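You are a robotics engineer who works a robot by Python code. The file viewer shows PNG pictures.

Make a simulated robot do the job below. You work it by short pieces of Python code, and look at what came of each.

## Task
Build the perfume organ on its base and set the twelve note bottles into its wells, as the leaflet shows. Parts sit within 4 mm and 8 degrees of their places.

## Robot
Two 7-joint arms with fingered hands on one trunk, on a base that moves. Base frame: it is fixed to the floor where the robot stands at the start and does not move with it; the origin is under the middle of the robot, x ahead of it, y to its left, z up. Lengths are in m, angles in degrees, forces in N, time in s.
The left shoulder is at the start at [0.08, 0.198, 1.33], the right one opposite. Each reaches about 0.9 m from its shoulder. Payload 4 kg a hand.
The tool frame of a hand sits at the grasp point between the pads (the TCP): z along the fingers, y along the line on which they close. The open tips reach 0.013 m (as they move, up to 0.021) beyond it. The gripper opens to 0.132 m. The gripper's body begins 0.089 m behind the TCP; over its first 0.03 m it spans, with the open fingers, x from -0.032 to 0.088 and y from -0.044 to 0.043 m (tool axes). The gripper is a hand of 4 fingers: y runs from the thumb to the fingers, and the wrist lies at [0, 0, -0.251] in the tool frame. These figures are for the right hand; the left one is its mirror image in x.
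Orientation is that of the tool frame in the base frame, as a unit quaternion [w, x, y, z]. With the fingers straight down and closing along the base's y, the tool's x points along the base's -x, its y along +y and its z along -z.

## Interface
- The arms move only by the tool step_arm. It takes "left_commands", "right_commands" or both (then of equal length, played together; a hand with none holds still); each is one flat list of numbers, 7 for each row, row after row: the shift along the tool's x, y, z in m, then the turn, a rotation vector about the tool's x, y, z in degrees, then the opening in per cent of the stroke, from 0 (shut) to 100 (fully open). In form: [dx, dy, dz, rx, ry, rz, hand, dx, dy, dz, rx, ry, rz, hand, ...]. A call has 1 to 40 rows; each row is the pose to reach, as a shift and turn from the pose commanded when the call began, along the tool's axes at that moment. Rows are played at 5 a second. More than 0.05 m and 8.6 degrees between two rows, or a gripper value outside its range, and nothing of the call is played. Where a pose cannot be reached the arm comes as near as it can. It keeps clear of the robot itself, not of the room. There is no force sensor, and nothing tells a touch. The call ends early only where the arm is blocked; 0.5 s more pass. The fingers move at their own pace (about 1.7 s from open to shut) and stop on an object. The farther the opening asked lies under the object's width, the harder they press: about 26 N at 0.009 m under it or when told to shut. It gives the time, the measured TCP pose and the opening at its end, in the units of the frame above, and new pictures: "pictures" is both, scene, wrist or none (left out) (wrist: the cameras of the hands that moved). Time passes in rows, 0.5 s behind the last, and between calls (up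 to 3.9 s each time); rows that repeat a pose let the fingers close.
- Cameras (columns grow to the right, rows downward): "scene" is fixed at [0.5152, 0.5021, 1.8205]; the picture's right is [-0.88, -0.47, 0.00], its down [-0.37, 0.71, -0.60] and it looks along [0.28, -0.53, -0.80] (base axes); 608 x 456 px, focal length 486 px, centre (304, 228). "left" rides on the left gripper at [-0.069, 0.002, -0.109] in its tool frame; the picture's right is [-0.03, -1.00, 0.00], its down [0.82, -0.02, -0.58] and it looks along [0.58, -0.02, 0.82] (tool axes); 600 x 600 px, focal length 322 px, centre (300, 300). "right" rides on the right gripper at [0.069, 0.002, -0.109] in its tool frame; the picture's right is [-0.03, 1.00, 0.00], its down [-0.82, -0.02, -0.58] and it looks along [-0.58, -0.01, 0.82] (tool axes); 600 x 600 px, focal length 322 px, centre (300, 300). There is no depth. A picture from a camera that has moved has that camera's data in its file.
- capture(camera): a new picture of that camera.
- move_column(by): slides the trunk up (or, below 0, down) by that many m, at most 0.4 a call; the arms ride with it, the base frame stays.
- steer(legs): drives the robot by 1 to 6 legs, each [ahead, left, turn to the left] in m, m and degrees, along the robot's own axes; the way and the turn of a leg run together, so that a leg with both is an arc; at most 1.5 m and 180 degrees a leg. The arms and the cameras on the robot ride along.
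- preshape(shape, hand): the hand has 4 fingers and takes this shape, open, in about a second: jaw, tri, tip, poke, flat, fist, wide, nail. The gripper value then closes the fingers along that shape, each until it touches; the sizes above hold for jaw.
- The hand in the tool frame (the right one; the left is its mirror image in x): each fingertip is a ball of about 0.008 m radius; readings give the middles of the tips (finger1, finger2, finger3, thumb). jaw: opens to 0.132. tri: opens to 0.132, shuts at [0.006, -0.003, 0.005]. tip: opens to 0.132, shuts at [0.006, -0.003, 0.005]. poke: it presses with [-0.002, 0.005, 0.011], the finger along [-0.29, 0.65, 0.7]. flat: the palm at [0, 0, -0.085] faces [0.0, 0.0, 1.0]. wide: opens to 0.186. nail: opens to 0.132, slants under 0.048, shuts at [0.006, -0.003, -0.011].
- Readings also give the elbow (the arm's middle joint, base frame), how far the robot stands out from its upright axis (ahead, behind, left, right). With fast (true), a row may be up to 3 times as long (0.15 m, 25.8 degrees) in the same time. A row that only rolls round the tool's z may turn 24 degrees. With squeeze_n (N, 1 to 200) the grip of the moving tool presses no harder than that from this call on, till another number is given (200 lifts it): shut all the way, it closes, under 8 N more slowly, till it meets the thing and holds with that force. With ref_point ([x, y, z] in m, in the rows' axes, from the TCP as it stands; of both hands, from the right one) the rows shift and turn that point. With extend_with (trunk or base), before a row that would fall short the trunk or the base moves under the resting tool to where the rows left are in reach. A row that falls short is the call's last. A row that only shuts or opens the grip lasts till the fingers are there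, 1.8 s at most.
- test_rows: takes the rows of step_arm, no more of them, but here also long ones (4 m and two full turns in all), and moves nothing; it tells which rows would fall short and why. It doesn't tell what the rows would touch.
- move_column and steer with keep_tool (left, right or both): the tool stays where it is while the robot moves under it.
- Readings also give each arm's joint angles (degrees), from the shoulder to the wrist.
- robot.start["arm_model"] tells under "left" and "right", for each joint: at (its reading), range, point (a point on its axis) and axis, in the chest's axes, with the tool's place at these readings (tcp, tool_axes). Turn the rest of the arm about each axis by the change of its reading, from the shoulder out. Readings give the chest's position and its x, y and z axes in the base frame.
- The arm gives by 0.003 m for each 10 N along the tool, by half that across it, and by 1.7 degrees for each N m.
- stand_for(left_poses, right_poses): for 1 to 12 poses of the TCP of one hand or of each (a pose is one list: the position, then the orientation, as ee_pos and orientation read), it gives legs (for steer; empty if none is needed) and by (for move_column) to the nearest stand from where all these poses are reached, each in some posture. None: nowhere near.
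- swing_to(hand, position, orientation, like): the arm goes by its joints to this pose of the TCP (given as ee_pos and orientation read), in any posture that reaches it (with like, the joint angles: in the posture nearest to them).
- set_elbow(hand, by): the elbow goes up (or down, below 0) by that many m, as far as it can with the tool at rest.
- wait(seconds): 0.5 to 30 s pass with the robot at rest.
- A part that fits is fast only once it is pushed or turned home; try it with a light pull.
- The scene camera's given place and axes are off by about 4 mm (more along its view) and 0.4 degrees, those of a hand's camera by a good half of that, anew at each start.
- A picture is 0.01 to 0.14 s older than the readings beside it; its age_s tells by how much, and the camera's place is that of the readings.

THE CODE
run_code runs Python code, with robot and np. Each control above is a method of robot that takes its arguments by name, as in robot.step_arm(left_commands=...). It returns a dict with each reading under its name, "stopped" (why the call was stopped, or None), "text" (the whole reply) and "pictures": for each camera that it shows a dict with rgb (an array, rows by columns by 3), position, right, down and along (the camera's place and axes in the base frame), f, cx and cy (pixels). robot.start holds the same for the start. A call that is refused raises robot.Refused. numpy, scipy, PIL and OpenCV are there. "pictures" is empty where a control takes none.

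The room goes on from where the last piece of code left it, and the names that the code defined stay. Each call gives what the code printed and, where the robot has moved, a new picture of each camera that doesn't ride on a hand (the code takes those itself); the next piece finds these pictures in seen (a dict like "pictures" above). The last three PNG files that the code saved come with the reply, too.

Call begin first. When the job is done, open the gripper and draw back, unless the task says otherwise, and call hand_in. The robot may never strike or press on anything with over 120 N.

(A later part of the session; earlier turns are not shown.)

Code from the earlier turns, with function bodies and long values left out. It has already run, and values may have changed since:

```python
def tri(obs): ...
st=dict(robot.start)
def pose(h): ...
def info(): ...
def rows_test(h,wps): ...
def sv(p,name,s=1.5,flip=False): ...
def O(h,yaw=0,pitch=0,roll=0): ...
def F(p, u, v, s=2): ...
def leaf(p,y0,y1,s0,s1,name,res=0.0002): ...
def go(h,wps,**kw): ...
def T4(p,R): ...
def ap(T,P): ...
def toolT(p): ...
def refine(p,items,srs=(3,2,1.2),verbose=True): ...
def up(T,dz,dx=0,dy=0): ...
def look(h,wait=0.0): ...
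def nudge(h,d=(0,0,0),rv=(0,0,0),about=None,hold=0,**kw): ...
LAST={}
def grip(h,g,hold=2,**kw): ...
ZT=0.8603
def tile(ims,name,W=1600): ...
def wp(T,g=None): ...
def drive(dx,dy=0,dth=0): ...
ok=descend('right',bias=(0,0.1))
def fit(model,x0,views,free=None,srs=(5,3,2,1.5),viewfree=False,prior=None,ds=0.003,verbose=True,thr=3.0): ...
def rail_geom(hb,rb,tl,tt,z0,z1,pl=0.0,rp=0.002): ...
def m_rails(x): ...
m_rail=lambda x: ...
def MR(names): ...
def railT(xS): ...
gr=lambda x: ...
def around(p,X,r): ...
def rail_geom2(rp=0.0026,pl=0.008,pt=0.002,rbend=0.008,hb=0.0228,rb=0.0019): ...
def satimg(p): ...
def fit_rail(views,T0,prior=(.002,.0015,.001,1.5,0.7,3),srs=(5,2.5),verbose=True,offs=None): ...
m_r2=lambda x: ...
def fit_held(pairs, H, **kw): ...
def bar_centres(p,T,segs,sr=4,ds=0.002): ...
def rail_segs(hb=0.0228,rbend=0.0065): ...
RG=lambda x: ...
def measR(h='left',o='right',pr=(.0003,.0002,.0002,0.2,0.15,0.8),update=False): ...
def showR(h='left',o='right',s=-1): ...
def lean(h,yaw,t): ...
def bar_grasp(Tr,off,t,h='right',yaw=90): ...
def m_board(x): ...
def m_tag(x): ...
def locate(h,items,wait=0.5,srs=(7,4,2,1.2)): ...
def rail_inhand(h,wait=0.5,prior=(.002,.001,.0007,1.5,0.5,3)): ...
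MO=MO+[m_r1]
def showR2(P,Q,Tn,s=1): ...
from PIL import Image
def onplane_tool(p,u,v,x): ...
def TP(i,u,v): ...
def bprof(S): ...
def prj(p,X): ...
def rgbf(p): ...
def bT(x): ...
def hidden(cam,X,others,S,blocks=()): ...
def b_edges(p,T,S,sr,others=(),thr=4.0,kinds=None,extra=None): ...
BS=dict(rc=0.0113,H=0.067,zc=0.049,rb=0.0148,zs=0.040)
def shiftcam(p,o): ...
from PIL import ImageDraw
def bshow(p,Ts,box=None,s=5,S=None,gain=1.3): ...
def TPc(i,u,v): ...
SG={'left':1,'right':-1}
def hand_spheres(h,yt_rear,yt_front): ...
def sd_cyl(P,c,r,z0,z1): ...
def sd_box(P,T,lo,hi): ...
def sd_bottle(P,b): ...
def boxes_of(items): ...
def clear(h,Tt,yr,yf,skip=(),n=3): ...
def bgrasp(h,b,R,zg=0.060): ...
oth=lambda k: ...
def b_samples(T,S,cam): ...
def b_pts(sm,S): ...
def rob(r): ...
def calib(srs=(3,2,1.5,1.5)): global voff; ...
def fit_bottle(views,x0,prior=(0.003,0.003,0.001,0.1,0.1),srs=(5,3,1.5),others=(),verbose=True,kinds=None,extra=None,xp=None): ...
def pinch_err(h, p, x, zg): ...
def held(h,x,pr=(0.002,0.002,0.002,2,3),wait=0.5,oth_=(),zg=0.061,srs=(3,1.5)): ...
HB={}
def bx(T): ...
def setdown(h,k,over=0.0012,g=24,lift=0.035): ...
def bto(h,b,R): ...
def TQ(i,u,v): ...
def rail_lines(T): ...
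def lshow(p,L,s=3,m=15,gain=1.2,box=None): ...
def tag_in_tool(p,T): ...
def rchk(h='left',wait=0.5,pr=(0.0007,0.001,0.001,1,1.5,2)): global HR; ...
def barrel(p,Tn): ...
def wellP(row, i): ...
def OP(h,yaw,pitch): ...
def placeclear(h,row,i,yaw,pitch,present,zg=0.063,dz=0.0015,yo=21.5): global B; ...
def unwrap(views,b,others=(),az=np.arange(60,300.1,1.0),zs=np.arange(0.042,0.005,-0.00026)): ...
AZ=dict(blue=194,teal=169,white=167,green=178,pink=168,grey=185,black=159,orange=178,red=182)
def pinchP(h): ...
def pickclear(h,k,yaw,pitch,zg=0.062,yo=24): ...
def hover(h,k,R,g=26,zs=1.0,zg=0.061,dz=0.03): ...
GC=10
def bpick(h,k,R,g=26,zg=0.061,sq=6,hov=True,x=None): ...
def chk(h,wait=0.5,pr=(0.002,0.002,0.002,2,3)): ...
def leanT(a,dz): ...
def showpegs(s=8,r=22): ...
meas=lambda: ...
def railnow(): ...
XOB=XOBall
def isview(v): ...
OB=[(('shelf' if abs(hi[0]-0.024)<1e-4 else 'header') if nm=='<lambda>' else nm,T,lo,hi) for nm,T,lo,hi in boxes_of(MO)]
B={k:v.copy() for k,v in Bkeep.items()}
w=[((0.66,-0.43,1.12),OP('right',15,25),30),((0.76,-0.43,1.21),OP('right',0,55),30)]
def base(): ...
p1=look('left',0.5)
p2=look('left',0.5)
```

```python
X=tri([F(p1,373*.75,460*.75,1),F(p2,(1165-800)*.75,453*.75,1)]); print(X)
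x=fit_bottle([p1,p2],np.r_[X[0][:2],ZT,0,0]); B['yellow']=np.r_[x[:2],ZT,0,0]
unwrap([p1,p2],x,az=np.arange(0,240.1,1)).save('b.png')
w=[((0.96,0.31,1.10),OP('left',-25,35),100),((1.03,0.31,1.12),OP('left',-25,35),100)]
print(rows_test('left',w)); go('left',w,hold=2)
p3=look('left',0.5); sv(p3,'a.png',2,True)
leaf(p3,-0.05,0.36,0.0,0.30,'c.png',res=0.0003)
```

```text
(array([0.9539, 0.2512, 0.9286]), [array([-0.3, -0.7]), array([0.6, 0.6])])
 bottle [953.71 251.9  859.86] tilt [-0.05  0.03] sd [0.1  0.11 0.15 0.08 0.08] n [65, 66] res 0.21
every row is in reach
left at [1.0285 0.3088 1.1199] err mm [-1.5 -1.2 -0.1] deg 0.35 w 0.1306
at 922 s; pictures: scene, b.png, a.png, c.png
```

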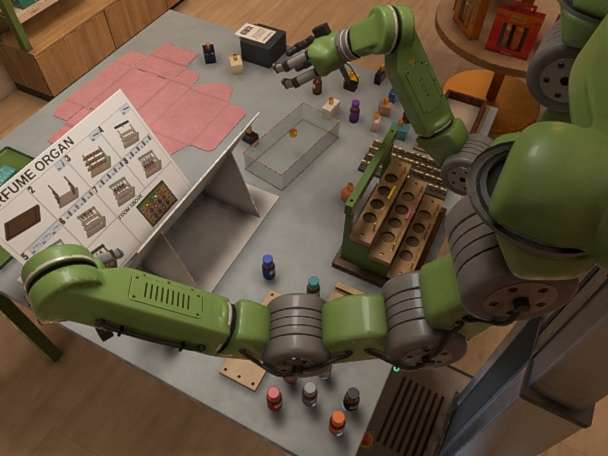

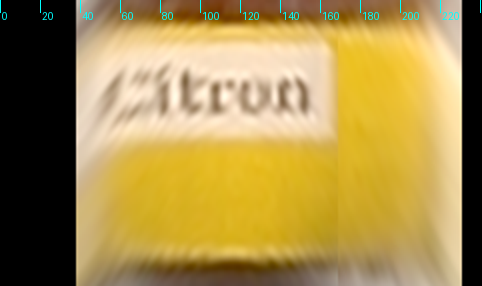

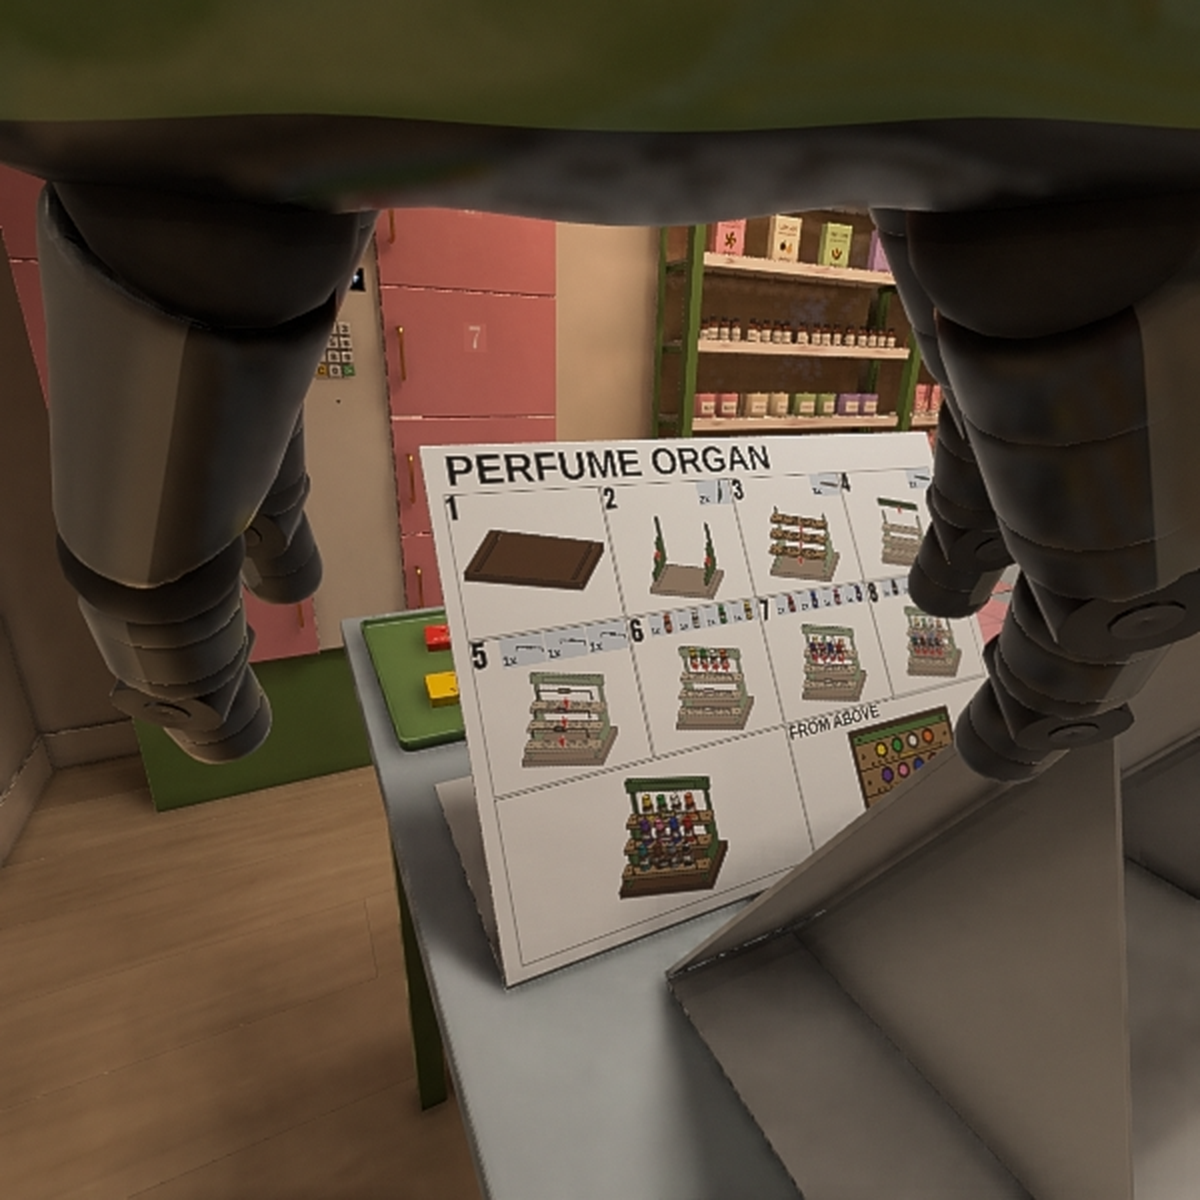

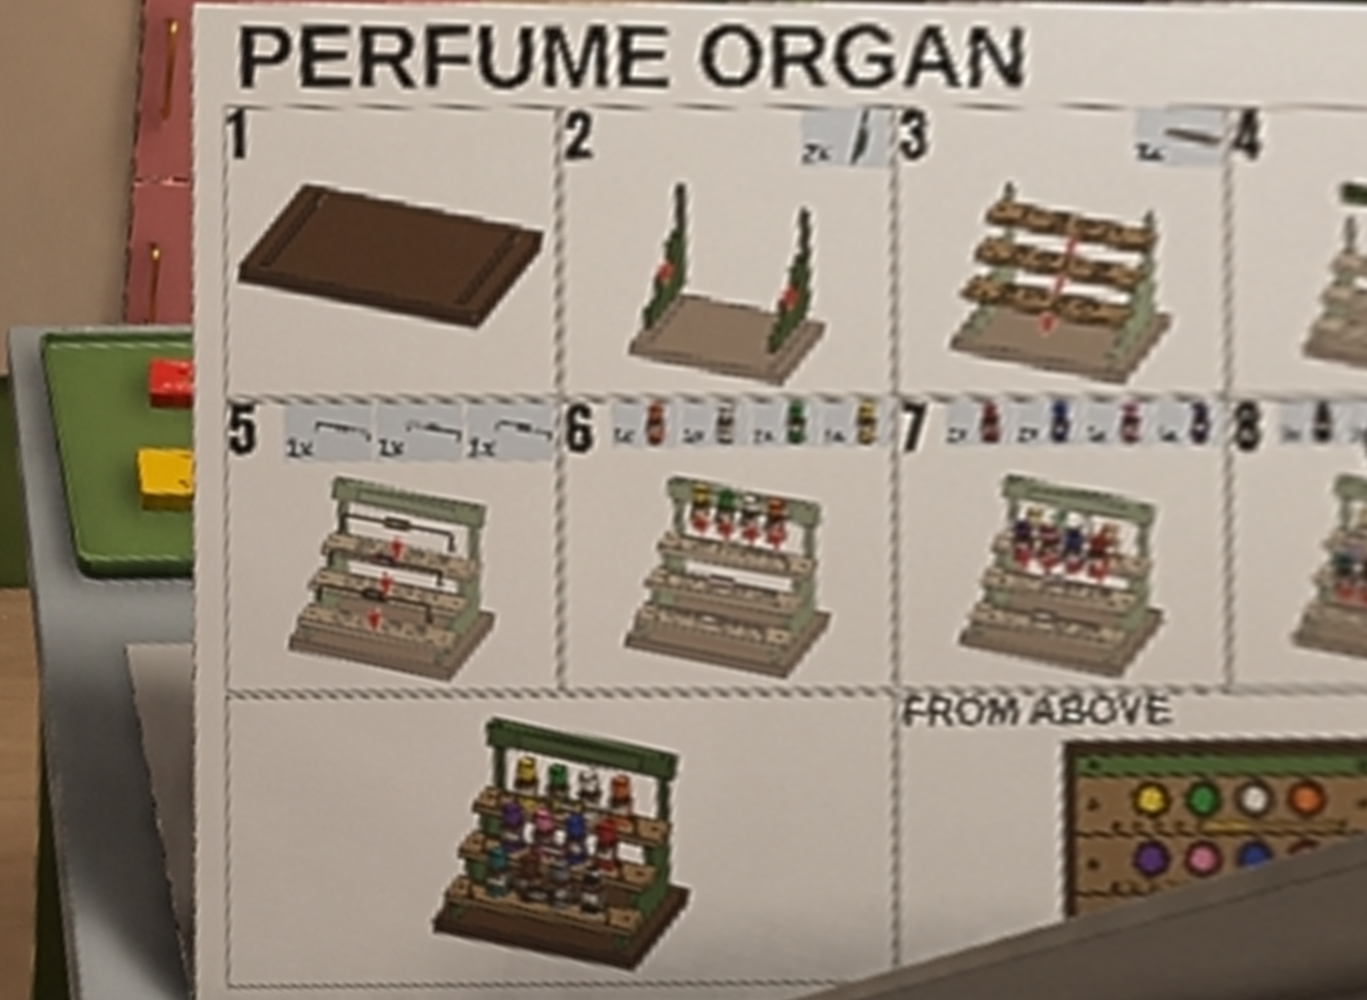

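```python
AZ['yellow']=106
go('left',[((0.95,0.31,1.08),OP('left',-40,28),40),((0.93,0.29,1.01),OP('left',-65,22),26)])
Rp=OP('left',-65,22)
p,x=bpick('left','yellow',Rp,zg=0.063)
bshow(p,[bT(x)],box=[200,170,400,400],s=5).save('a.png')
```

```text
left at [0.9329 0.2908 1.0102] err mm [2.9 0.8 0.2] deg 0.59 w 0.0379
clearance [(41.5, 'table'), (79.2, 'rholder'), (41.5, 'table')]
left at [0.944  0.2698 0.9505] err mm [-1.9  1.1 -0.7] deg 0.35 w 0.033
 bottle [952.46 251.88 860.32] tilt [0.01 0.06] sd [0.09 0.16 0.18 0.09 0.08] n [66] res 0.16
left at [0.9446 0.2684 0.9242] err mm [-0.  -0.3  1. ] deg 0.15 w 0.033
   centring [ 0.46 -2.09 -2.48]
   centring [-0.13 -0.73 -0.12]
   centring [ 0.17  0.51 -0.16]
   centring [ 0.47 -0.51 -0.28]
   centring [-0.21  0.41 -0.32]
grip 0.0181 [[-0.0185, 0.0087, 0.0021], [0.0178, 0.0175, 0.0056], [0.0175, -0.0177, 0.0047], [-0.0182, -0.0116, 0.0035]]
 bottle [953.02 251.45 865.93] tilt [-0.79  0.09] sd [0.23 0.17 0.15 0.23 0.25] n [38] res 0.15
   pinch err [-0.17  0.89  0.17] tips [  8.7  17.5 -17.7 -11.6]
at 938 s; pictures: scene, a.png
```

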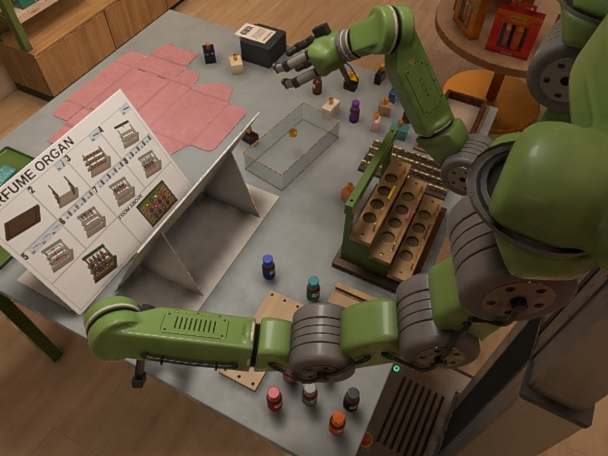

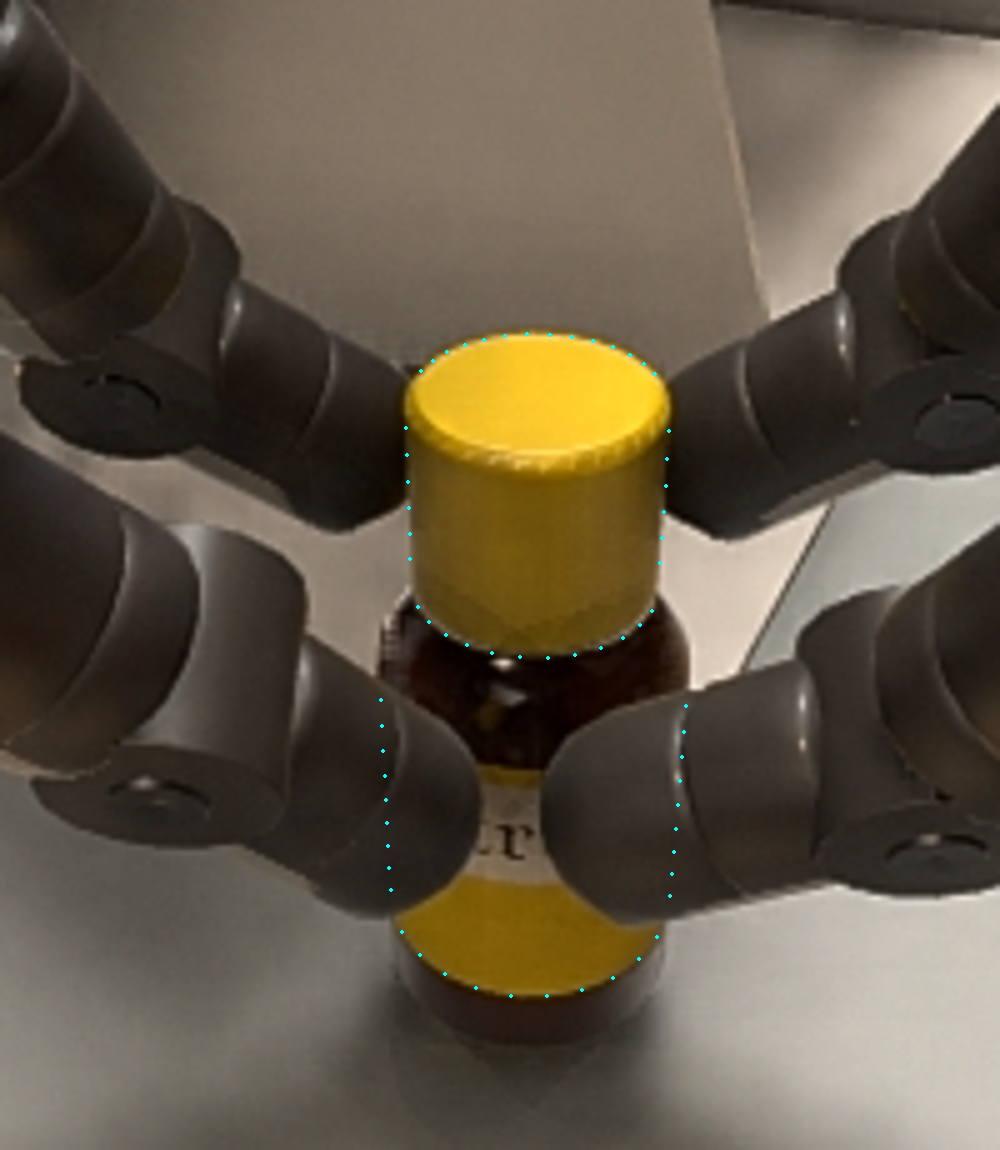

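```python
HB['left']=np.linalg.inv(toolT(p))@bT(x)
go('left',[wp(bto('left',[0.945,0.25,ZT+0.025],Rp),GC)],step=0.012); p,x=chk('left',1.0)
Rq=OP('left',10,22)
go('left',[wp(bto('left',[0.89,0.22,ZT+0.04],OP('left',-45,22)),GC),wp(bto('left',[0.875,0.16,ZT+0.10],OP('left',0,22)),GC)],step=0.02,rstep=6); p,x=chk('left')
drive(-0.19,0); p,x=chk('left')
drive(0,-0.11); p,x=chk('left')
info()
```

```text
left at [0.9353 0.2667 0.9483] err mm [-1.9 -0.1  2.1] deg 0.43 w 0.0181
 bottle [942.87 251.26 888.07] tilt [-1.07  0.28] sd [0.21 0.17 0.15 0.22 0.23] n [39] res 0.15
   pinch err [-0.2   1.12  0.24] tips [  8.5  17.5 -17.7 -11.6]
left at [0.8563 0.1607 1.0221] err mm [-0.1  0.7  0.9] deg 0.23 w 0.0181
 bottle [875.94 160.33 961.49] tilt [-0.82 -1.27] sd [0.18 0.19 0.15 0.21 0.22] n [38] res 0.13
   pinch err [-1.29  0.34  0.22] tips [  8.5  17.5 -17.7 -11.6]
base [0.1874, -0.0574, -0.4]
 bottle [687.17 162.4  961.78] tilt [-0.69 -0.88] sd [0.19 0.29 0.16 0.32 0.23] n [38] res 0.21
   pinch err [-1.01  0.32  0.04] tips [  8.5  17.5 -17.7 -11.6]
base [0.1889, -0.1636, -0.5]
 bottle [686.61  53.37 960.91] tilt [-1.6  -0.86] sd [0.19 0.23 0.15 0.25 0.22] n [38] res 0.15
   pinch err [-0.99  0.38  0.05] tips [  8.5  17.5 -17.7 -11.6]
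left [0.6678 0.0524 1.022 ] z [ 0.373  -0.0015 -0.9278] y [-0.0079 -1.     -0.0015] w 0.0181 q [4.3, -23.7, 48.2, 101.1, 134.4, 130.3, 39.2] elb [0.3037, 0.0395, 1.1055]
right [ 0.7731 -0.3807  1.2108] z [ 0.8204 -0.0054 -0.5717] y [ 0.0054  1.     -0.0017] w 0.0398 q [3.0, -17.7, 58.1, 102.2, 149.0, 105.8, 54.5] elb [0.3511, -0.3659, 1.1353]
base [0.1889, -0.1637, -0.5] chest [0.1898, -0.1638, 1.3994] t 954.0 [0.616, 0.275, 0.28, 0.279]
at 954 s; pictures: scene
```

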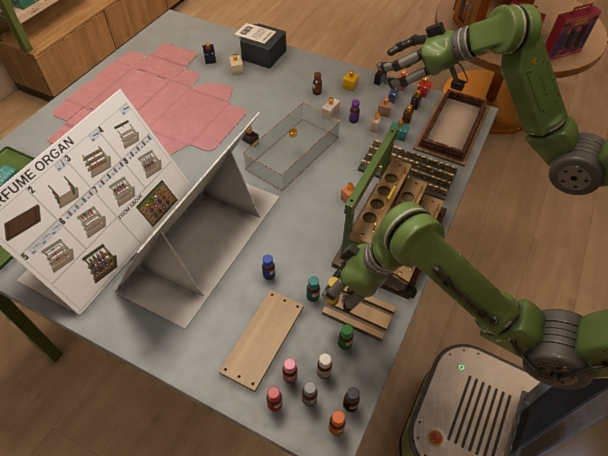

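```python
go('right',[((0.67,-0.39,1.12),OP('right',25,25),100),((0.59,-0.345,1.055),OP('right',55,10),100)])
w=wellP(2,0); print(w)
Rq=OP('left',11,22)
def btool(h,b,R):  # tool pose that puts the held bottle's base centre at b
    return T4(np.array(b[:3])-R.apply(HB[h][:3,3]),R)
HB['left']=np.linalg.inv(toolT(p))@bT(x)
Ts=[btool('left',[0.67,0.02,1.04],OP('left',5,22)),btool('left',[0.675,w[1],1.04],Rq),btool('left',w+[0,0,0.045],Rq)]
print([clear('left',T,17,8,['yellow'],1) for T in Ts])
go('left',[wp(T,GC) for T in Ts],step=0.02)
P=refine(look('left',0.5),MO,srs=(5,3,2,1.2)); Q=refine(look('right'),MO,srs=(5,3,2,1.2))
x=bx(toolT(P)@HB['left']); print(x)
x1=fit_bottle([P],x,prior=(0.002,0.002,0.002,2,2)); x2=fit_bottle([P,Q],x,prior=(0.002,0.002,0.002,2,2))
tile([bshow(P,[bT(x2)],box=[150,120,450,420],s=3),bshow(Q,[bT(x2)],box=[150,250,450,550],s=3)],'a.png')
```

```text
right at [ 0.5899 -0.3457  1.0556] err mm [-0.1 -0.7  0.6] deg 0.36 w 0.132
[ 0.6956 -0.1502  0.9848]
[[(np.float64(85.5), 'header')], [(np.float64(35.1), 'header')], [(np.float64(12.2), 'header')]]
left at [ 0.6779 -0.1521  1.0912] err mm [0.9 0.3 0.6] deg 0.27 w 0.0181
n 648 med|r| 0.23 in<0.5: 0.81 x [0.]
  cam shift [ 1.23  0.96 -0.55] [ 0.07 -0.06  0.02]
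n 1981 med|r| 0.21 in<0.5: 0.84 x [0.]
  cam shift [-0.27 -0.81 -0.7 ] [-0.03 -0.02 -0.07]
[ 0.6958 -0.1492  1.0301 -1.345  -1.3854]
 bottle [ 695.61 -148.27 1030.05] tilt [-0.4  -1.53] sd [0.17 0.18 0.16 0.2  0.22] n [39] res 0.18
 bottle [ 695.08 -148.11 1030.8 ] tilt [-0.05 -2.17] sd [0.12 0.18 0.12 0.2  0.24] n [39, 26] res 0.32
at 962 s; pictures: scene, a.png
```

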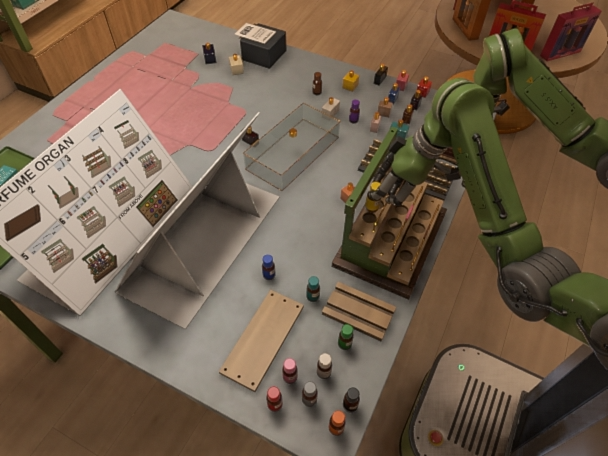

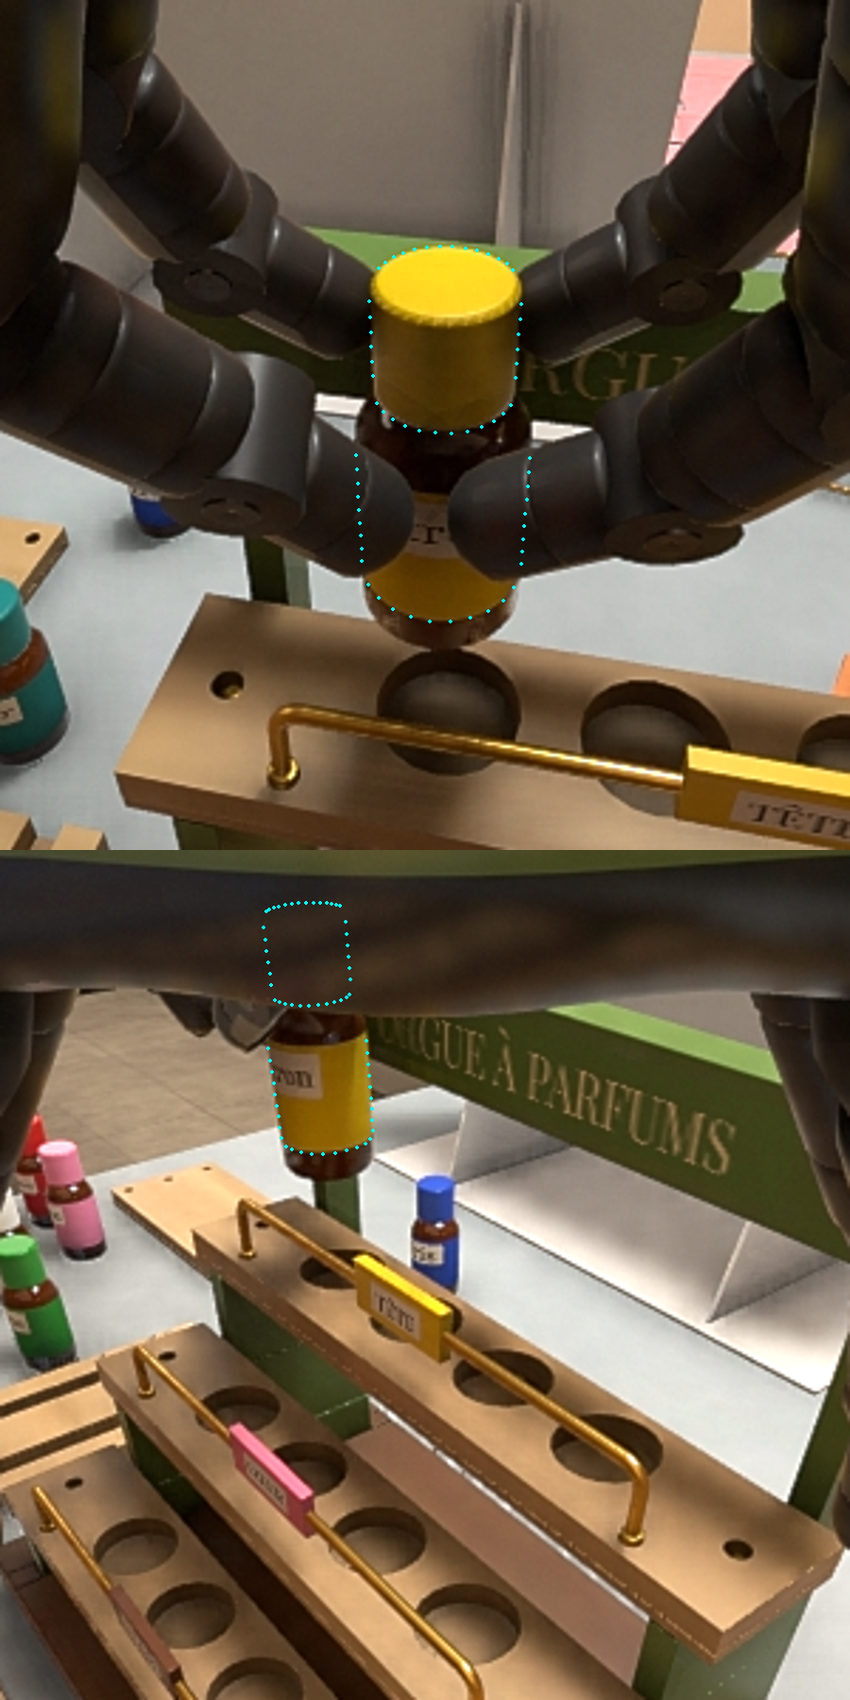

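```python
_bs0=b_samples
def b_samples(T,S,cam):
    out=_bs0(T,S,cam)
    Ti=np.linalg.inv(T); c=Ti[:3,:3]@cam+Ti[:3,3]; a0=np.arctan2(c[1],c[0]); d=np.hypot(c[0],c[1])
    if d>S['rb']*1.8:
        al=np.arccos(S['rb']/d)
        for sg in (1,-1):
            for t in (0.11,0.165): out.append(('bs',a0+sg*al,t))
    return out
def occl(h,Tt):
    Sx=hand_spheres(h,17.3,9); C=Sx[:,:3]@Tt[:3,:3].T+Tt[:3,3]; Rr=Sx[:,3]
    def f(p,X):
        cam=np.array(p['position']); ok=np.ones(len(X),bool)
        if p.get('h')!=h:
            d=cam-X; L=np.linalg.norm(d,axis=1); u=d/L[:,None]
            t=np.clip(((C[None]-X[:,None])*u[:,None]).sum(2),0.004,None); dist=np.linalg.norm(X[:,None]+t[...,None]*u[:,None]-C[None],axis=2)
            ok&=~((dist<Rr[None]+0.001)&(t>0.0045)).any(1)
        u=(cam-X)/np.linalg.norm(cam-X,axis=1)[:,None]; Pp=(X[:,None]+np.arange(0.0,0.09,0.001)[None,:,None]*u[:,None]).reshape(-1,3)
        for nm,T,lo,hi in XOB+OB:
            if nm[:3] in('bar','tag','leg'): ok&=~(sd_box(Pp,T,lo,hi).reshape(len(X),-1)<0.001).any(1)
            elif nm=='shelf': ok&=~(sd_box(Pp,T,lo,hi).reshape(len(X),-1)<0.0007).any(1)
        return ok
    return f
PLACED={}
def bmeas(h,o,k,row,i,wait=0.5,pr=(0.0015,0.0015,0.001,1.5,1.5),srs=(3,2,1.2),upd=True):
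    P=refine(look(h,wait),MO,srs=srs,verbose=False); Q=refine(look(o),MO,srs=srs,verbose=False)
    P=refine(P,[MO[3+row]],srs=(1.5,1.0),verbose=False); Q=refine(Q,[MO[3+row]],srs=(1.5,1.0),verbose=False)
    Tt=toolT(P); x0=bx(Tt@HB[h]); x=fit_bottle([P,Q],x0,prior=pr,srs=(2.5,1.5,1.2),others=[B[j] for j in PLACED if j!=k],extra=occl(h,Tt),verbose=False)
    if upd: HB[h]=np.linalg.inv(Tt)@bT(x)
    e=(x[:3]-wellP(row,i))*1000; LAST['P']=P; LAST['Q']=Q; LAST['x']=x
    print('  foot',e.round(2),'tilt',x[3:].round(2),'| vs hand',((x-x0)*[1e3,1e3,1e3,1,1]).round(2))
    return x,e
def bservo(h,o,k,row,i,dz,tol=0.3,ttol=0.6,n=6,ztol=0.8):
    for it in range(n+1):
        x,e=bmeas(h,o,k,row,i); e=e-[0,0,dz*1000]
        if (np.hypot(*e[:2])<tol and abs(e[2])<ztol and np.abs(x[3:]).max()<ttol) or it==n: break
        rv=-np.r_[x[3:],0]*(np.abs(np.r_[x[3:],0])>ttol*0.6)*0.9
        nudge(h,-e/1000*(0.9 if np.abs(e).max()>1.5 else 0.7),rv=tuple(rv),about=x[:3],step=0.008)
    return x,e
def bview(row,i,s=6,r=45,name='a.png'):
    w=wellP(row,i); a=np.linspace(0,2*np.pi,41); L=[np.stack([w[0]+.0156*np.cos(a),w[1]+.0156*np.sin(a),0*a+w[2]+0.008],1)]
    ims=[]
    for p in(LAST['P'],LAST['Q']):
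        u,v=prj(p,w+[0,0,0.022])[0]; box=[int(u-r),int(v-r),int(u+r),int(v+r)]
        raw=Image.fromarray(np.clip(p['rgb']*1.3,0,255).astype(np.uint8)).crop(box).resize((2*r*s,2*r*s),Image.BICUBIC)
        im=raw.copy(); d=ImageDraw.Draw(im); T=bT(LAST['x']); Pp,_=b_pts(b_samples(T,BS,np.array(p['position'])),BS)
        for q in (prj(p,ap(T,Pp))-box[:2])*s: d.ellipse([q[0]-1.5,q[1]-1.5,q[0]+1.5,q[1]+1.5],fill=(0,255,255))
        for q in (prj(p,L[0])-box[:2])*s: d.ellipse([q[0]-1.5,q[1]-1.5,q[0]+1.5,q[1]+1.5],fill=(255,0,255))
        ims.append(im.rotate(180))
    W=Image.new('RGB',(4*r*s,2*r*s))
    for j,im in enumerate(ims): W.paste(im,(j*2*r*s,0))
    W.save(name)
print([m_[1][:3] for m_ in MO[3:6]])
HB['left']=np.linalg.inv(toolT(P))@bT(x2)
x,e=bservo('left','right','yellow',2,0,0.018,tol=0.7,ttol=0.7,n=3,ztol=2)
x,e=bservo('left','right','yellow',2,0,0.0105)
bview(2,0,s=8,r=48)
```

```text
[array([ 0.5935, -0.2183,  0.9129]), array([ 0.6436, -0.2177,  0.9528]), array([ 0.6929, -0.2163,  0.9928])]
  foot [-0.36  2.27 45.99] tilt [-0.11 -2.  ] | vs hand [ 0.11 -0.01 -0.14 -0.06  0.19]
  foot [-0.22  0.87 20.17] tilt [0.03 0.07] | vs hand [ 0.06  0.45 -0.02  0.44  0.08]
  foot [-0.   -0.46 18.26] tilt [-0.27 -0.1 ] | vs hand [-0.09 -0.31  0.09 -0.29 -0.05]
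  foot [ 0.09 -0.36 18.24] tilt [-0.24 -0.14] | vs hand [ 0.08  0.03 -0.03  0.02 -0.03]
  foot [-0.77  0.87 11.56] tilt [-0.08  0.76] | vs hand [-0.41  0.18 -0.33  0.15  0.89]
  foot [ 0.25  0.04 10.89] tilt [ 0.28 -0.1 ] | vs hand [-0.13  0.25  0.07  0.23  0.01]
at 968 s; pictures: scene, a.png
```

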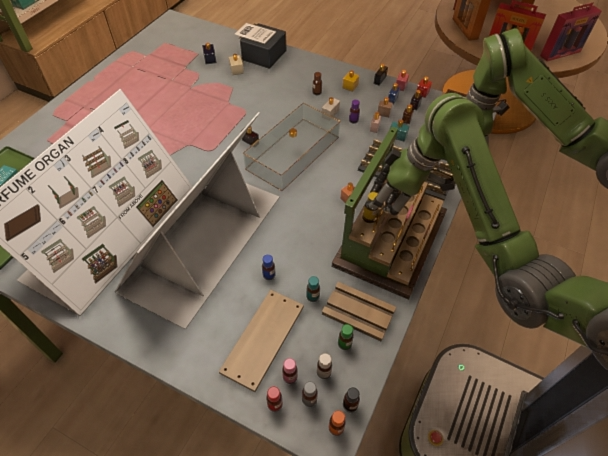

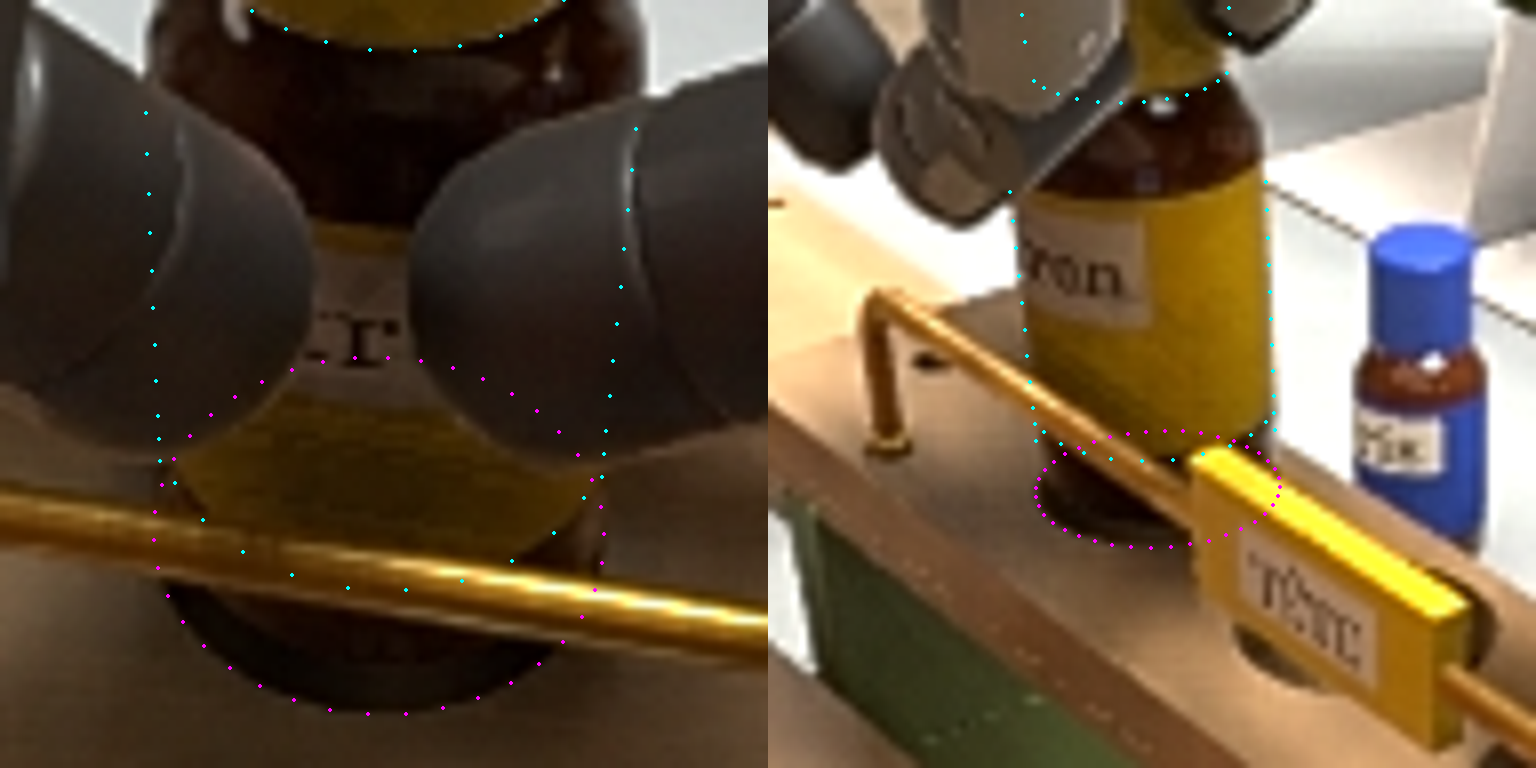

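```python
def bdescend(h,o,k,row,i,e,zend=1.2,dz=3.2):
    H0=HB[h].copy()
    for it in range(8):
        if e[2]<zend+0.8: break
        d=min(dz,e[2]-zend); nudge(h,(-e[0]*0.0005,-e[1]*0.0005,-d/1000),step=0.002)
        x,e=bmeas(h,o,k,row,i,pr=(0.0006,0.0006,0.001,0.6,0.6))
        Tt=toolT(LAST['P']); sl=(bx(Tt@HB[h])-bx(Tt@H0))*[1e3,1e3,1e3,1,1]
        if sl[2]>1.3 or np.abs(sl[3:]).max()>2.5 or np.abs(e[:2]).max()>1.8: print('  !! slip',sl.round(2)); return x,e,False
    return x,e,True
x,e,ok=bdescend('left','right','yellow',2,0,e); print(ok)
bview(2,0,s=8,r=48)
```

```text
Traceback (most recent call last):
  File "code168", line 10, in <module>
    x,e,ok=bdescend('left','right','yellow',2,0,e); print(ok)
           ~~~~~~~~^^^^^^^^^^^^^^^^^^^^^^^^^^^^^^^
  File "code168", line 9, in bdescend
    return x,e,True
           ^
UnboundLocalError: cannot access local variable 'x' where it is not associated with a value
at 968 s; pictures: none, as the robot has not moved
```

```python
def bdescend(h,o,k,row,i,zend=1.2,dz=3.2):
    H0=HB[h].copy(); x=LAST['x']; e=(x[:3]-wellP(row,i))*1000
    for it in range(8):
        if e[2]<zend+0.8: break
        d=min(dz,e[2]-zend); nudge(h,(-e[0]*0.0005,-e[1]*0.0005,-d/1000),step=0.002)
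        x,e=bmeas(h,o,k,row,i,pr=(0.0006,0.0006,0.001,0.6,0.6))
        Tt=toolT(LAST['P']); sl=(bx(Tt@HB[h])-bx(Tt@H0))*[1e3,1e3,1e3,1,1]
        if sl[2]>1.3 or np.abs(sl[3:]).max()>2.5 or np.abs(e[:2]).max()>1.8: print('  !! slip',sl.round(2)); return x,e,False
    return x,e,True
x,e,ok=bdescend('left','right','yellow',2,0); print(ok)
bview(2,0,s=8,r=48)
```

```text
foot [-0.08 -0.12  7.21] tilt [0.05 0.17] | vs hand [ 0.05 -0.05 -0.32 -0.11  0.31]
  foot [0.35 0.71 4.01] tilt [ 0.49 -0.49] | vs hand [ 0.63  0.39  0.02  0.37 -0.7 ]
  foot [-0.61  0.62  0.83] tilt [0.63 0.05] | vs hand [-0.43  0.09 -0.13  0.08  0.58]
True
at 971 s; pictures: scene, a.png
```

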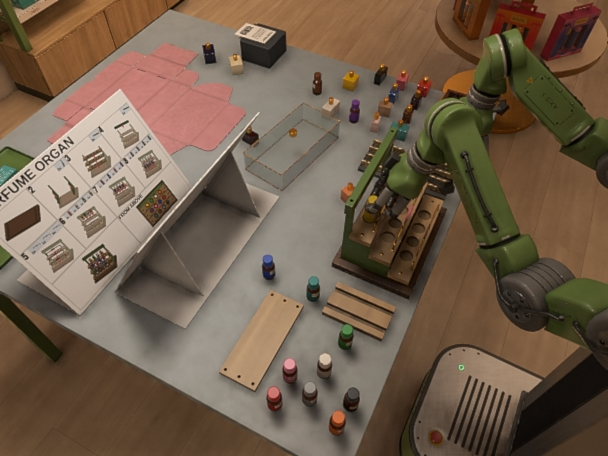

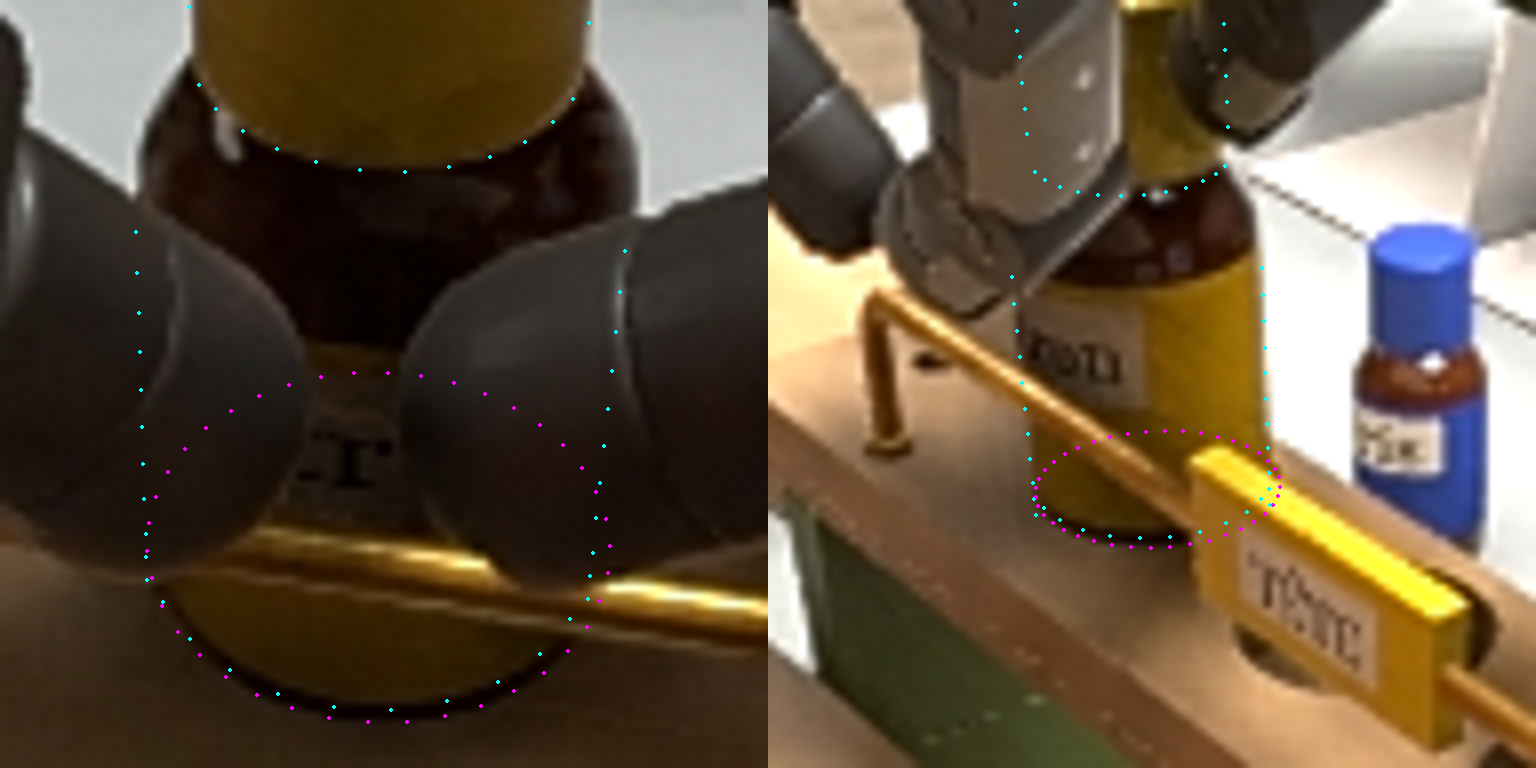

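```python
def brelease(h,o,k,row,i,g=20.5):
    grip(h,g,hold=4)
    x=LAST['x']; R=pose(h)[1]; f=R.apply([-SG[h],0,0]); f[2]=0; f/=np.linalg.norm(f)
    nudge(h,(0,0,0.006),step=0.003); nudge(h,tuple(f*0.006+[0,0,0.014]),step=0.006)
    P=refine(look(h,0.5),MO,srs=(3,2,1.2),verbose=False); Q=refine(look(o),MO,srs=(3,2,1.2),verbose=False)
    w=wellP(row,i); x=fit_bottle([P,Q],np.r_[w,0,0],prior=(0.001,0.001,0.003,3,3),srs=(5,2.5,1.2),others=[B[j] for j in PLACED if j!=k],extra=occl(h,toolT(P)))
    print('SEATED',k,((x[:3]-w)*1000).round(2),'tilt',x[3:].round(2)); LAST.update(P=P,Q=Q,x=x)
    B[k]=np.r_[w,0,0]; PLACED[k]=x
    return x
x=brelease('left','right','yellow',2,0)
bview(2,0,s=5,r=75)
```

```text
grip 0.026 [[-0.0186, 0.0206, 0.0047], [0.0182, 0.0205, 0.0062], [0.0175, -0.0219, 0.0064], [-0.0179, -0.021, 0.0048]]
 bottle [ 695.83 -150.48  984.55] tilt [-0.26  0.37] sd [0.26 0.11 0.15 0.14 0.38] n [54, 25] res 0.34
SEATED yellow [ 0.26 -0.23 -0.24] tilt [-0.26  0.37]
at 975 s; pictures: scene, a.png
```

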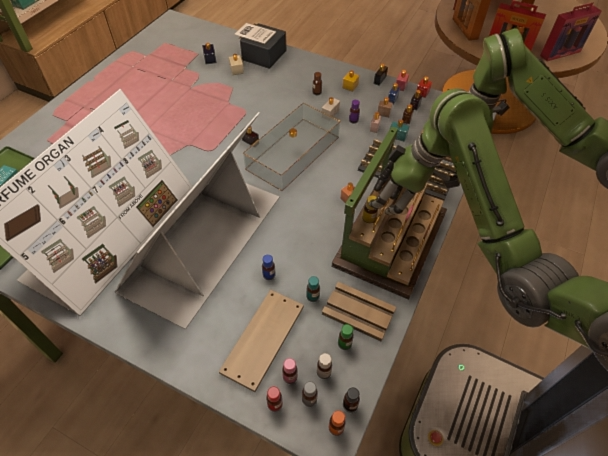

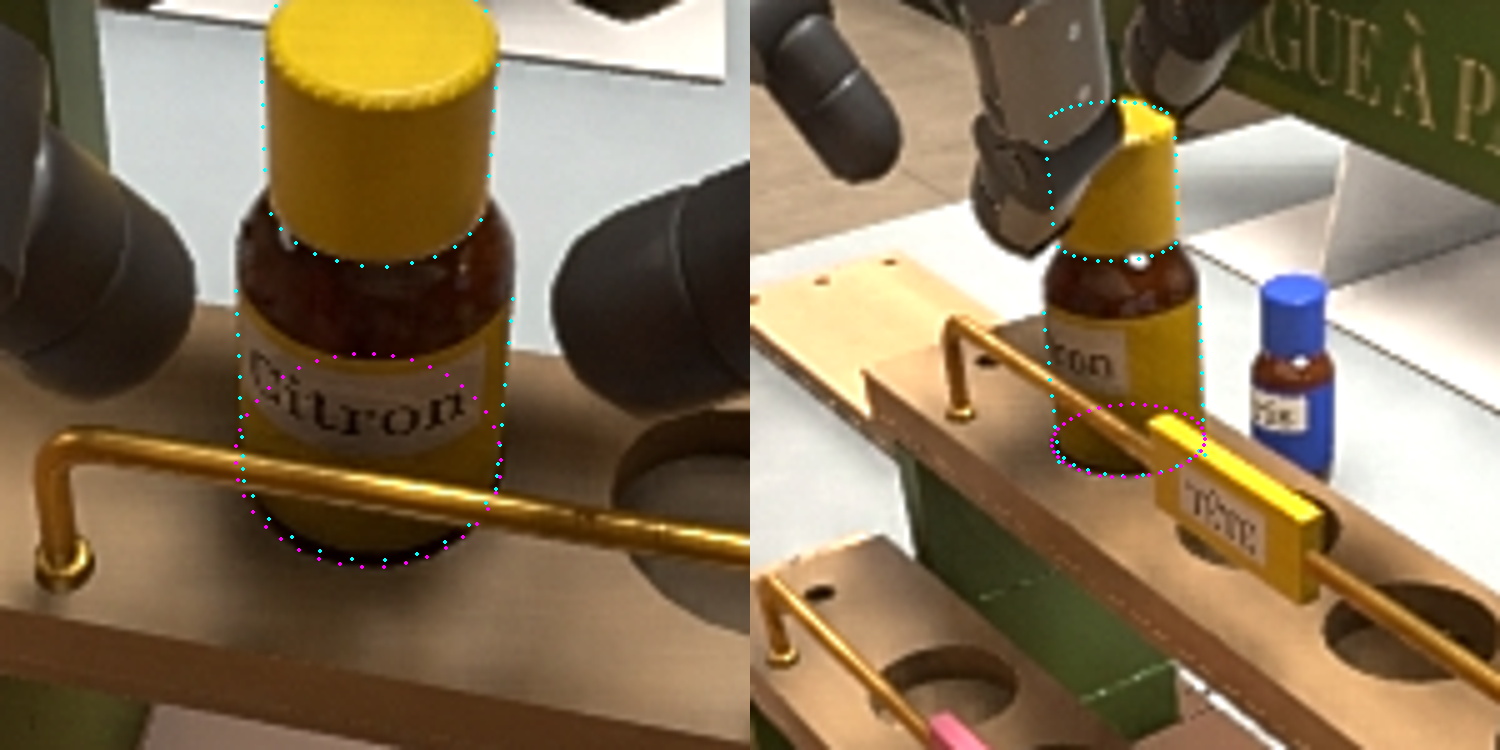

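```python
def goto_base(x,y):
    b=base(); dx,dy=x-b[0],y-b[1]
    if abs(dx)>0.012 or abs(dy)>0.012: drive(dx,dy)
def leave(h,g=26):
    p0,R=pose(h); go(h,[(p0+[-0.012,0,0.02],R,20.5),(np.r_[p0[0]-0.05,p0[1],max(p0[2]+0.03,1.06)],R,g)],step=0.02)
leave('left')
go('left',[((0.61,0.0,1.06),OP('left',15,22),26)])
goto_base(0.135,-0.11)
YP=23
Rp=OP('left',YP+AZ['green']-181.3,22); T=bgrasp('left',B['green'],Rp,0.063)
print(rows_test('left',[wp(up(T,0.08),26),wp(T,26)]))
p,x=bpick('left','green',Rp,zg=0.063)
bshow(p,[bT(x)],box=[200,170,400,400],s=3).save('a.png')
```

```text
left at [ 0.6233 -0.1555  1.0972] err mm [ 0.8 -0.6  0.2] deg 0.13 w 0.0341
left at [0.6085 0.0012 1.0607] err mm [-1.5  1.2  0.7] deg 0.44 w 0.034
base [0.1318, -0.1134, -0.6]
every row is in reach
clearance [(24.9, 'holder'), (30.2, 'white'), (27.2, 'holder')]
left at [0.6162 0.0758 0.9516] err mm [ 0.2 -1.2  0.4] deg 0.19 w 0.034
 bottle [634.53  83.45 859.88] tilt [0.06 0.03] sd [0.16 0.07 0.17 0.07 0.09] n [70] res 0.16
left at [0.6168 0.0768 0.9217] err mm [-0.3 -0.4 -1.1] deg 0.19 w 0.034
   centring [-0.41 -1.76 -0.64]
   centring [ 0.59 -0.68 -0.28]
   centring [0.37 0.82 0.1 ]
   centring [-0.11 -0.36 -0.32]
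grip 0.0133 [[-0.0174, 0.0145, 0.0054], [0.0178, 0.0173, 0.0064], [0.018, -0.0174, 0.0054], [-0.0177, -0.0138, 0.0045]]
 bottle [635.    84.01 866.39] tilt [-0.27 -0.29] sd [0.17 0.14 0.15 0.17 0.21] n [40] res 0.10
   pinch err [-0.58  0.66 -0.93] tips [ 14.5  17.3 -17.4 -13.8]
at 992 s; pictures: scene, a.png
```

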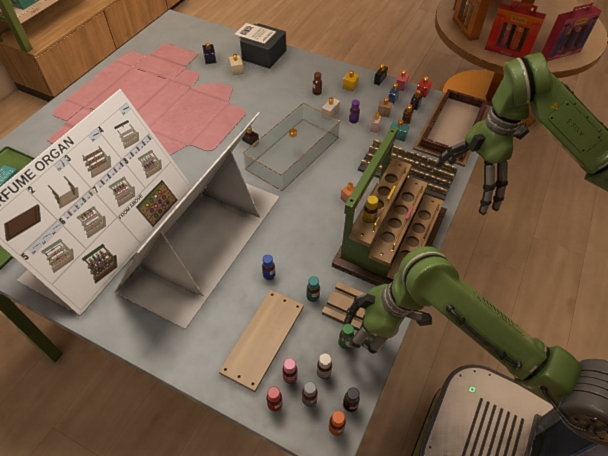

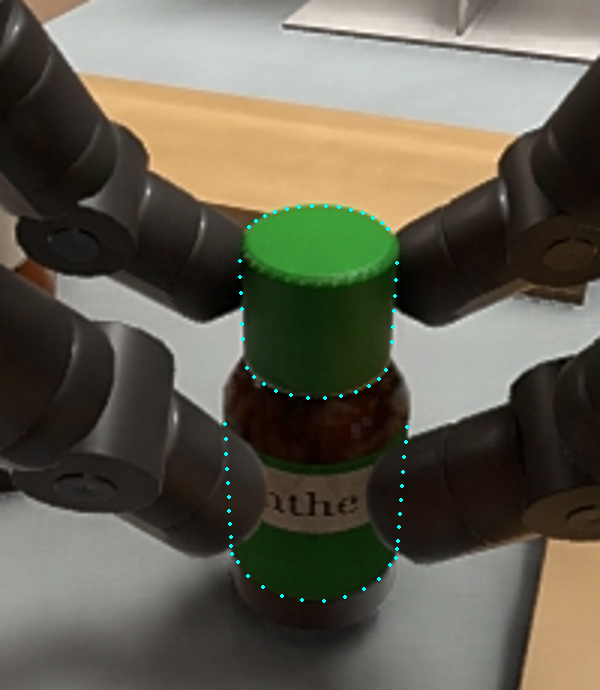

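```python
def obs_pose(o,row,i,yaw=None):
    w=wellP(row,i); yaw=(62 if o=='right' else -62) if yaw is None else yaw
    d=np.array([np.cos(np.radians(yaw)),np.sin(np.radians(yaw)),0])
    return (w-0.215*d+[0,0,0.075],OP(o,yaw,10),100)
def bcarry(h,k,row,i,R,side=1,p=None,x=None):
    w=wellP(row,i); zb=w[2]+0.052
    if p is not None: HB[h]=np.linalg.inv(toolT(p))@bT(x)
    p0,R0_=pose(h); b0=(T4(p0,R0_)@HB[h])[:3,3]
    go(h,[wp(btool(h,[b0[0],b0[1],b0[2]+0.025],R0_),GC)],step=0.012); chk(h)
    z1=max(ZT+0.095,zb); ye=-0.035 if side>0 else -0.40
    Ts=[btool(h,[b0[0],b0[1],ZT+0.095],R0_),btool(h,[min(w[0]-0.045,0.64),ye,z1],R)]
    go(h,[wp(T,GC) for T in Ts],step=0.025,rstep=6); return chk(h)
def bover(h,k,row,i,R):
    w=wellP(row,i); zb=w[2]+0.052
    Ts=[btool(h,[w[0]-0.045,w[1],max(zb,ZT+0.095)],R),btool(h,[w[0]-0.001,w[1],zb],R),btool(h,w+[-0.0005,0,0.035],R)]
    print([clear(h,T,17.3,14,[k],1)[0] for T in Ts+[btool(h,w+[0,0,0.001],R)]],clear(h,btool(h,w+[0,0,0.001],R),21,21,[k],2))
    go(h,[wp(T,GC) for T in Ts],step=0.02)
    return bmeas(h,'right' if h=='left' else 'left',k,row,i,srs=(5,3,2,1.2),pr=(0.002,0.002,0.0015,2,2))
Rq=OP('left',YP,22)
p,x=bcarry('left','green',2,1,Rq,p=p,x=x)
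goto_base(0.17,-0.17)
op=obs_pose('right',2,1); print(op[0],rows_test('right',[op]))
go('right',[op])
x,e=bover('left','green',2,1,Rq)
x,e=bservo('left','right','green',2,1,0.018,tol=0.7,ttol=0.7,n=3,ztol=2)
x,e=bservo('left','right','green',2,1,0.0105)
bview(2,1,s=5,r=75)
```

```text
left at [0.6173 0.0753 0.952 ] err mm [ 1.3 -0.4 -0.6] deg 0.00 w 0.0142
 bottle [633.96  83.98 890.49] tilt [-0.07 -0.22] sd [0.16 0.14 0.16 0.17 0.21] n [39] res 0.13
   pinch err [-0.69  0.33 -0.86] tips [ 14.5  16.6 -16.  -13.8]
left at [ 0.6231 -0.0413  1.0996] err mm [0.  1.3 1. ] deg 0.18 w 0.0138
 bottle [ 638.7   -31.97 1037.  ] tilt [ 0.11 -0.24] sd [0.18 0.16 0.16 0.19 0.22] n [39] res 0.22
   pinch err [-1.03  0.11 -0.84] tips [ 14.5  16.6 -16.  -13.8]
base [0.1684, -0.1669, -0.4]
[ 0.5955 -0.3841  1.0598] every row is in reach
right at [ 0.596  -0.3831  1.059 ] err mm [ 0.5  1.  -0.8] deg 0.37 w 0.132
[(np.float64(53.8), 'header'), (np.float64(14.0), 'header'), (np.float64(7.3), 'header'), (np.float64(5.5), 'yellow')] [(np.float64(3.5), 'yellow'), (np.float64(4.4), 'header')]
left at [ 0.6794 -0.2021  1.0832] err mm [ 0.3 -0.3  1.6] deg 0.18 w 0.0138
  foot [-3.03  0.56 37.36] tilt [ 1.02 -0.88] | vs hand [-2.09 -0.36  1.52  1.1  -0.24]
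  foot [-3.1   0.5  37.52] tilt [ 1.02 -0.9 ] | vs hand [-0.04 -0.03  0.05  0.01 -0.02]
  foot [-0.32 -0.41 19.64] tilt [-0.39  0.47] | vs hand [-0.43 -0.12 -0.2  -0.31  0.63]
  foot [-0.27 -0.31 19.62] tilt [-0.3   0.36] | vs hand [ 0.13  0.09 -0.    0.09 -0.11]
  foot [-0.56 -0.41 11.38] tilt [-1.18  0.54] | vs hand [-0.28 -0.6   0.14 -0.82  0.13]
  foot [-0.58 -0.21 10.29] tilt [0.29 0.79] | vs hand [-0.62  0.06  0.1   0.23  0.46]
  foot [-0.04  0.44 10.38] tilt [ 0.37 -0.06] | vs hand [ 0.47  0.43 -0.14  0.37 -0.3 ]
  foot [-0.21 -0.33 10.47] tilt [ 0.22 -0.01] | vs hand [-0.23  0.13 -0.06  0.21  0.26]
  foot [-0.26 -0.36 10.5 ] tilt [0.23 0.01] | vs hand [-0.02  0.    0.01  0.01  0.01]
  foot [ 0.26 -0.62 10.7 ] tilt [-0.03  0.01] | vs hand [-0.16 -0.29  0.08 -0.28  0.05]
at 1014 s; pictures: scene, a.png
```

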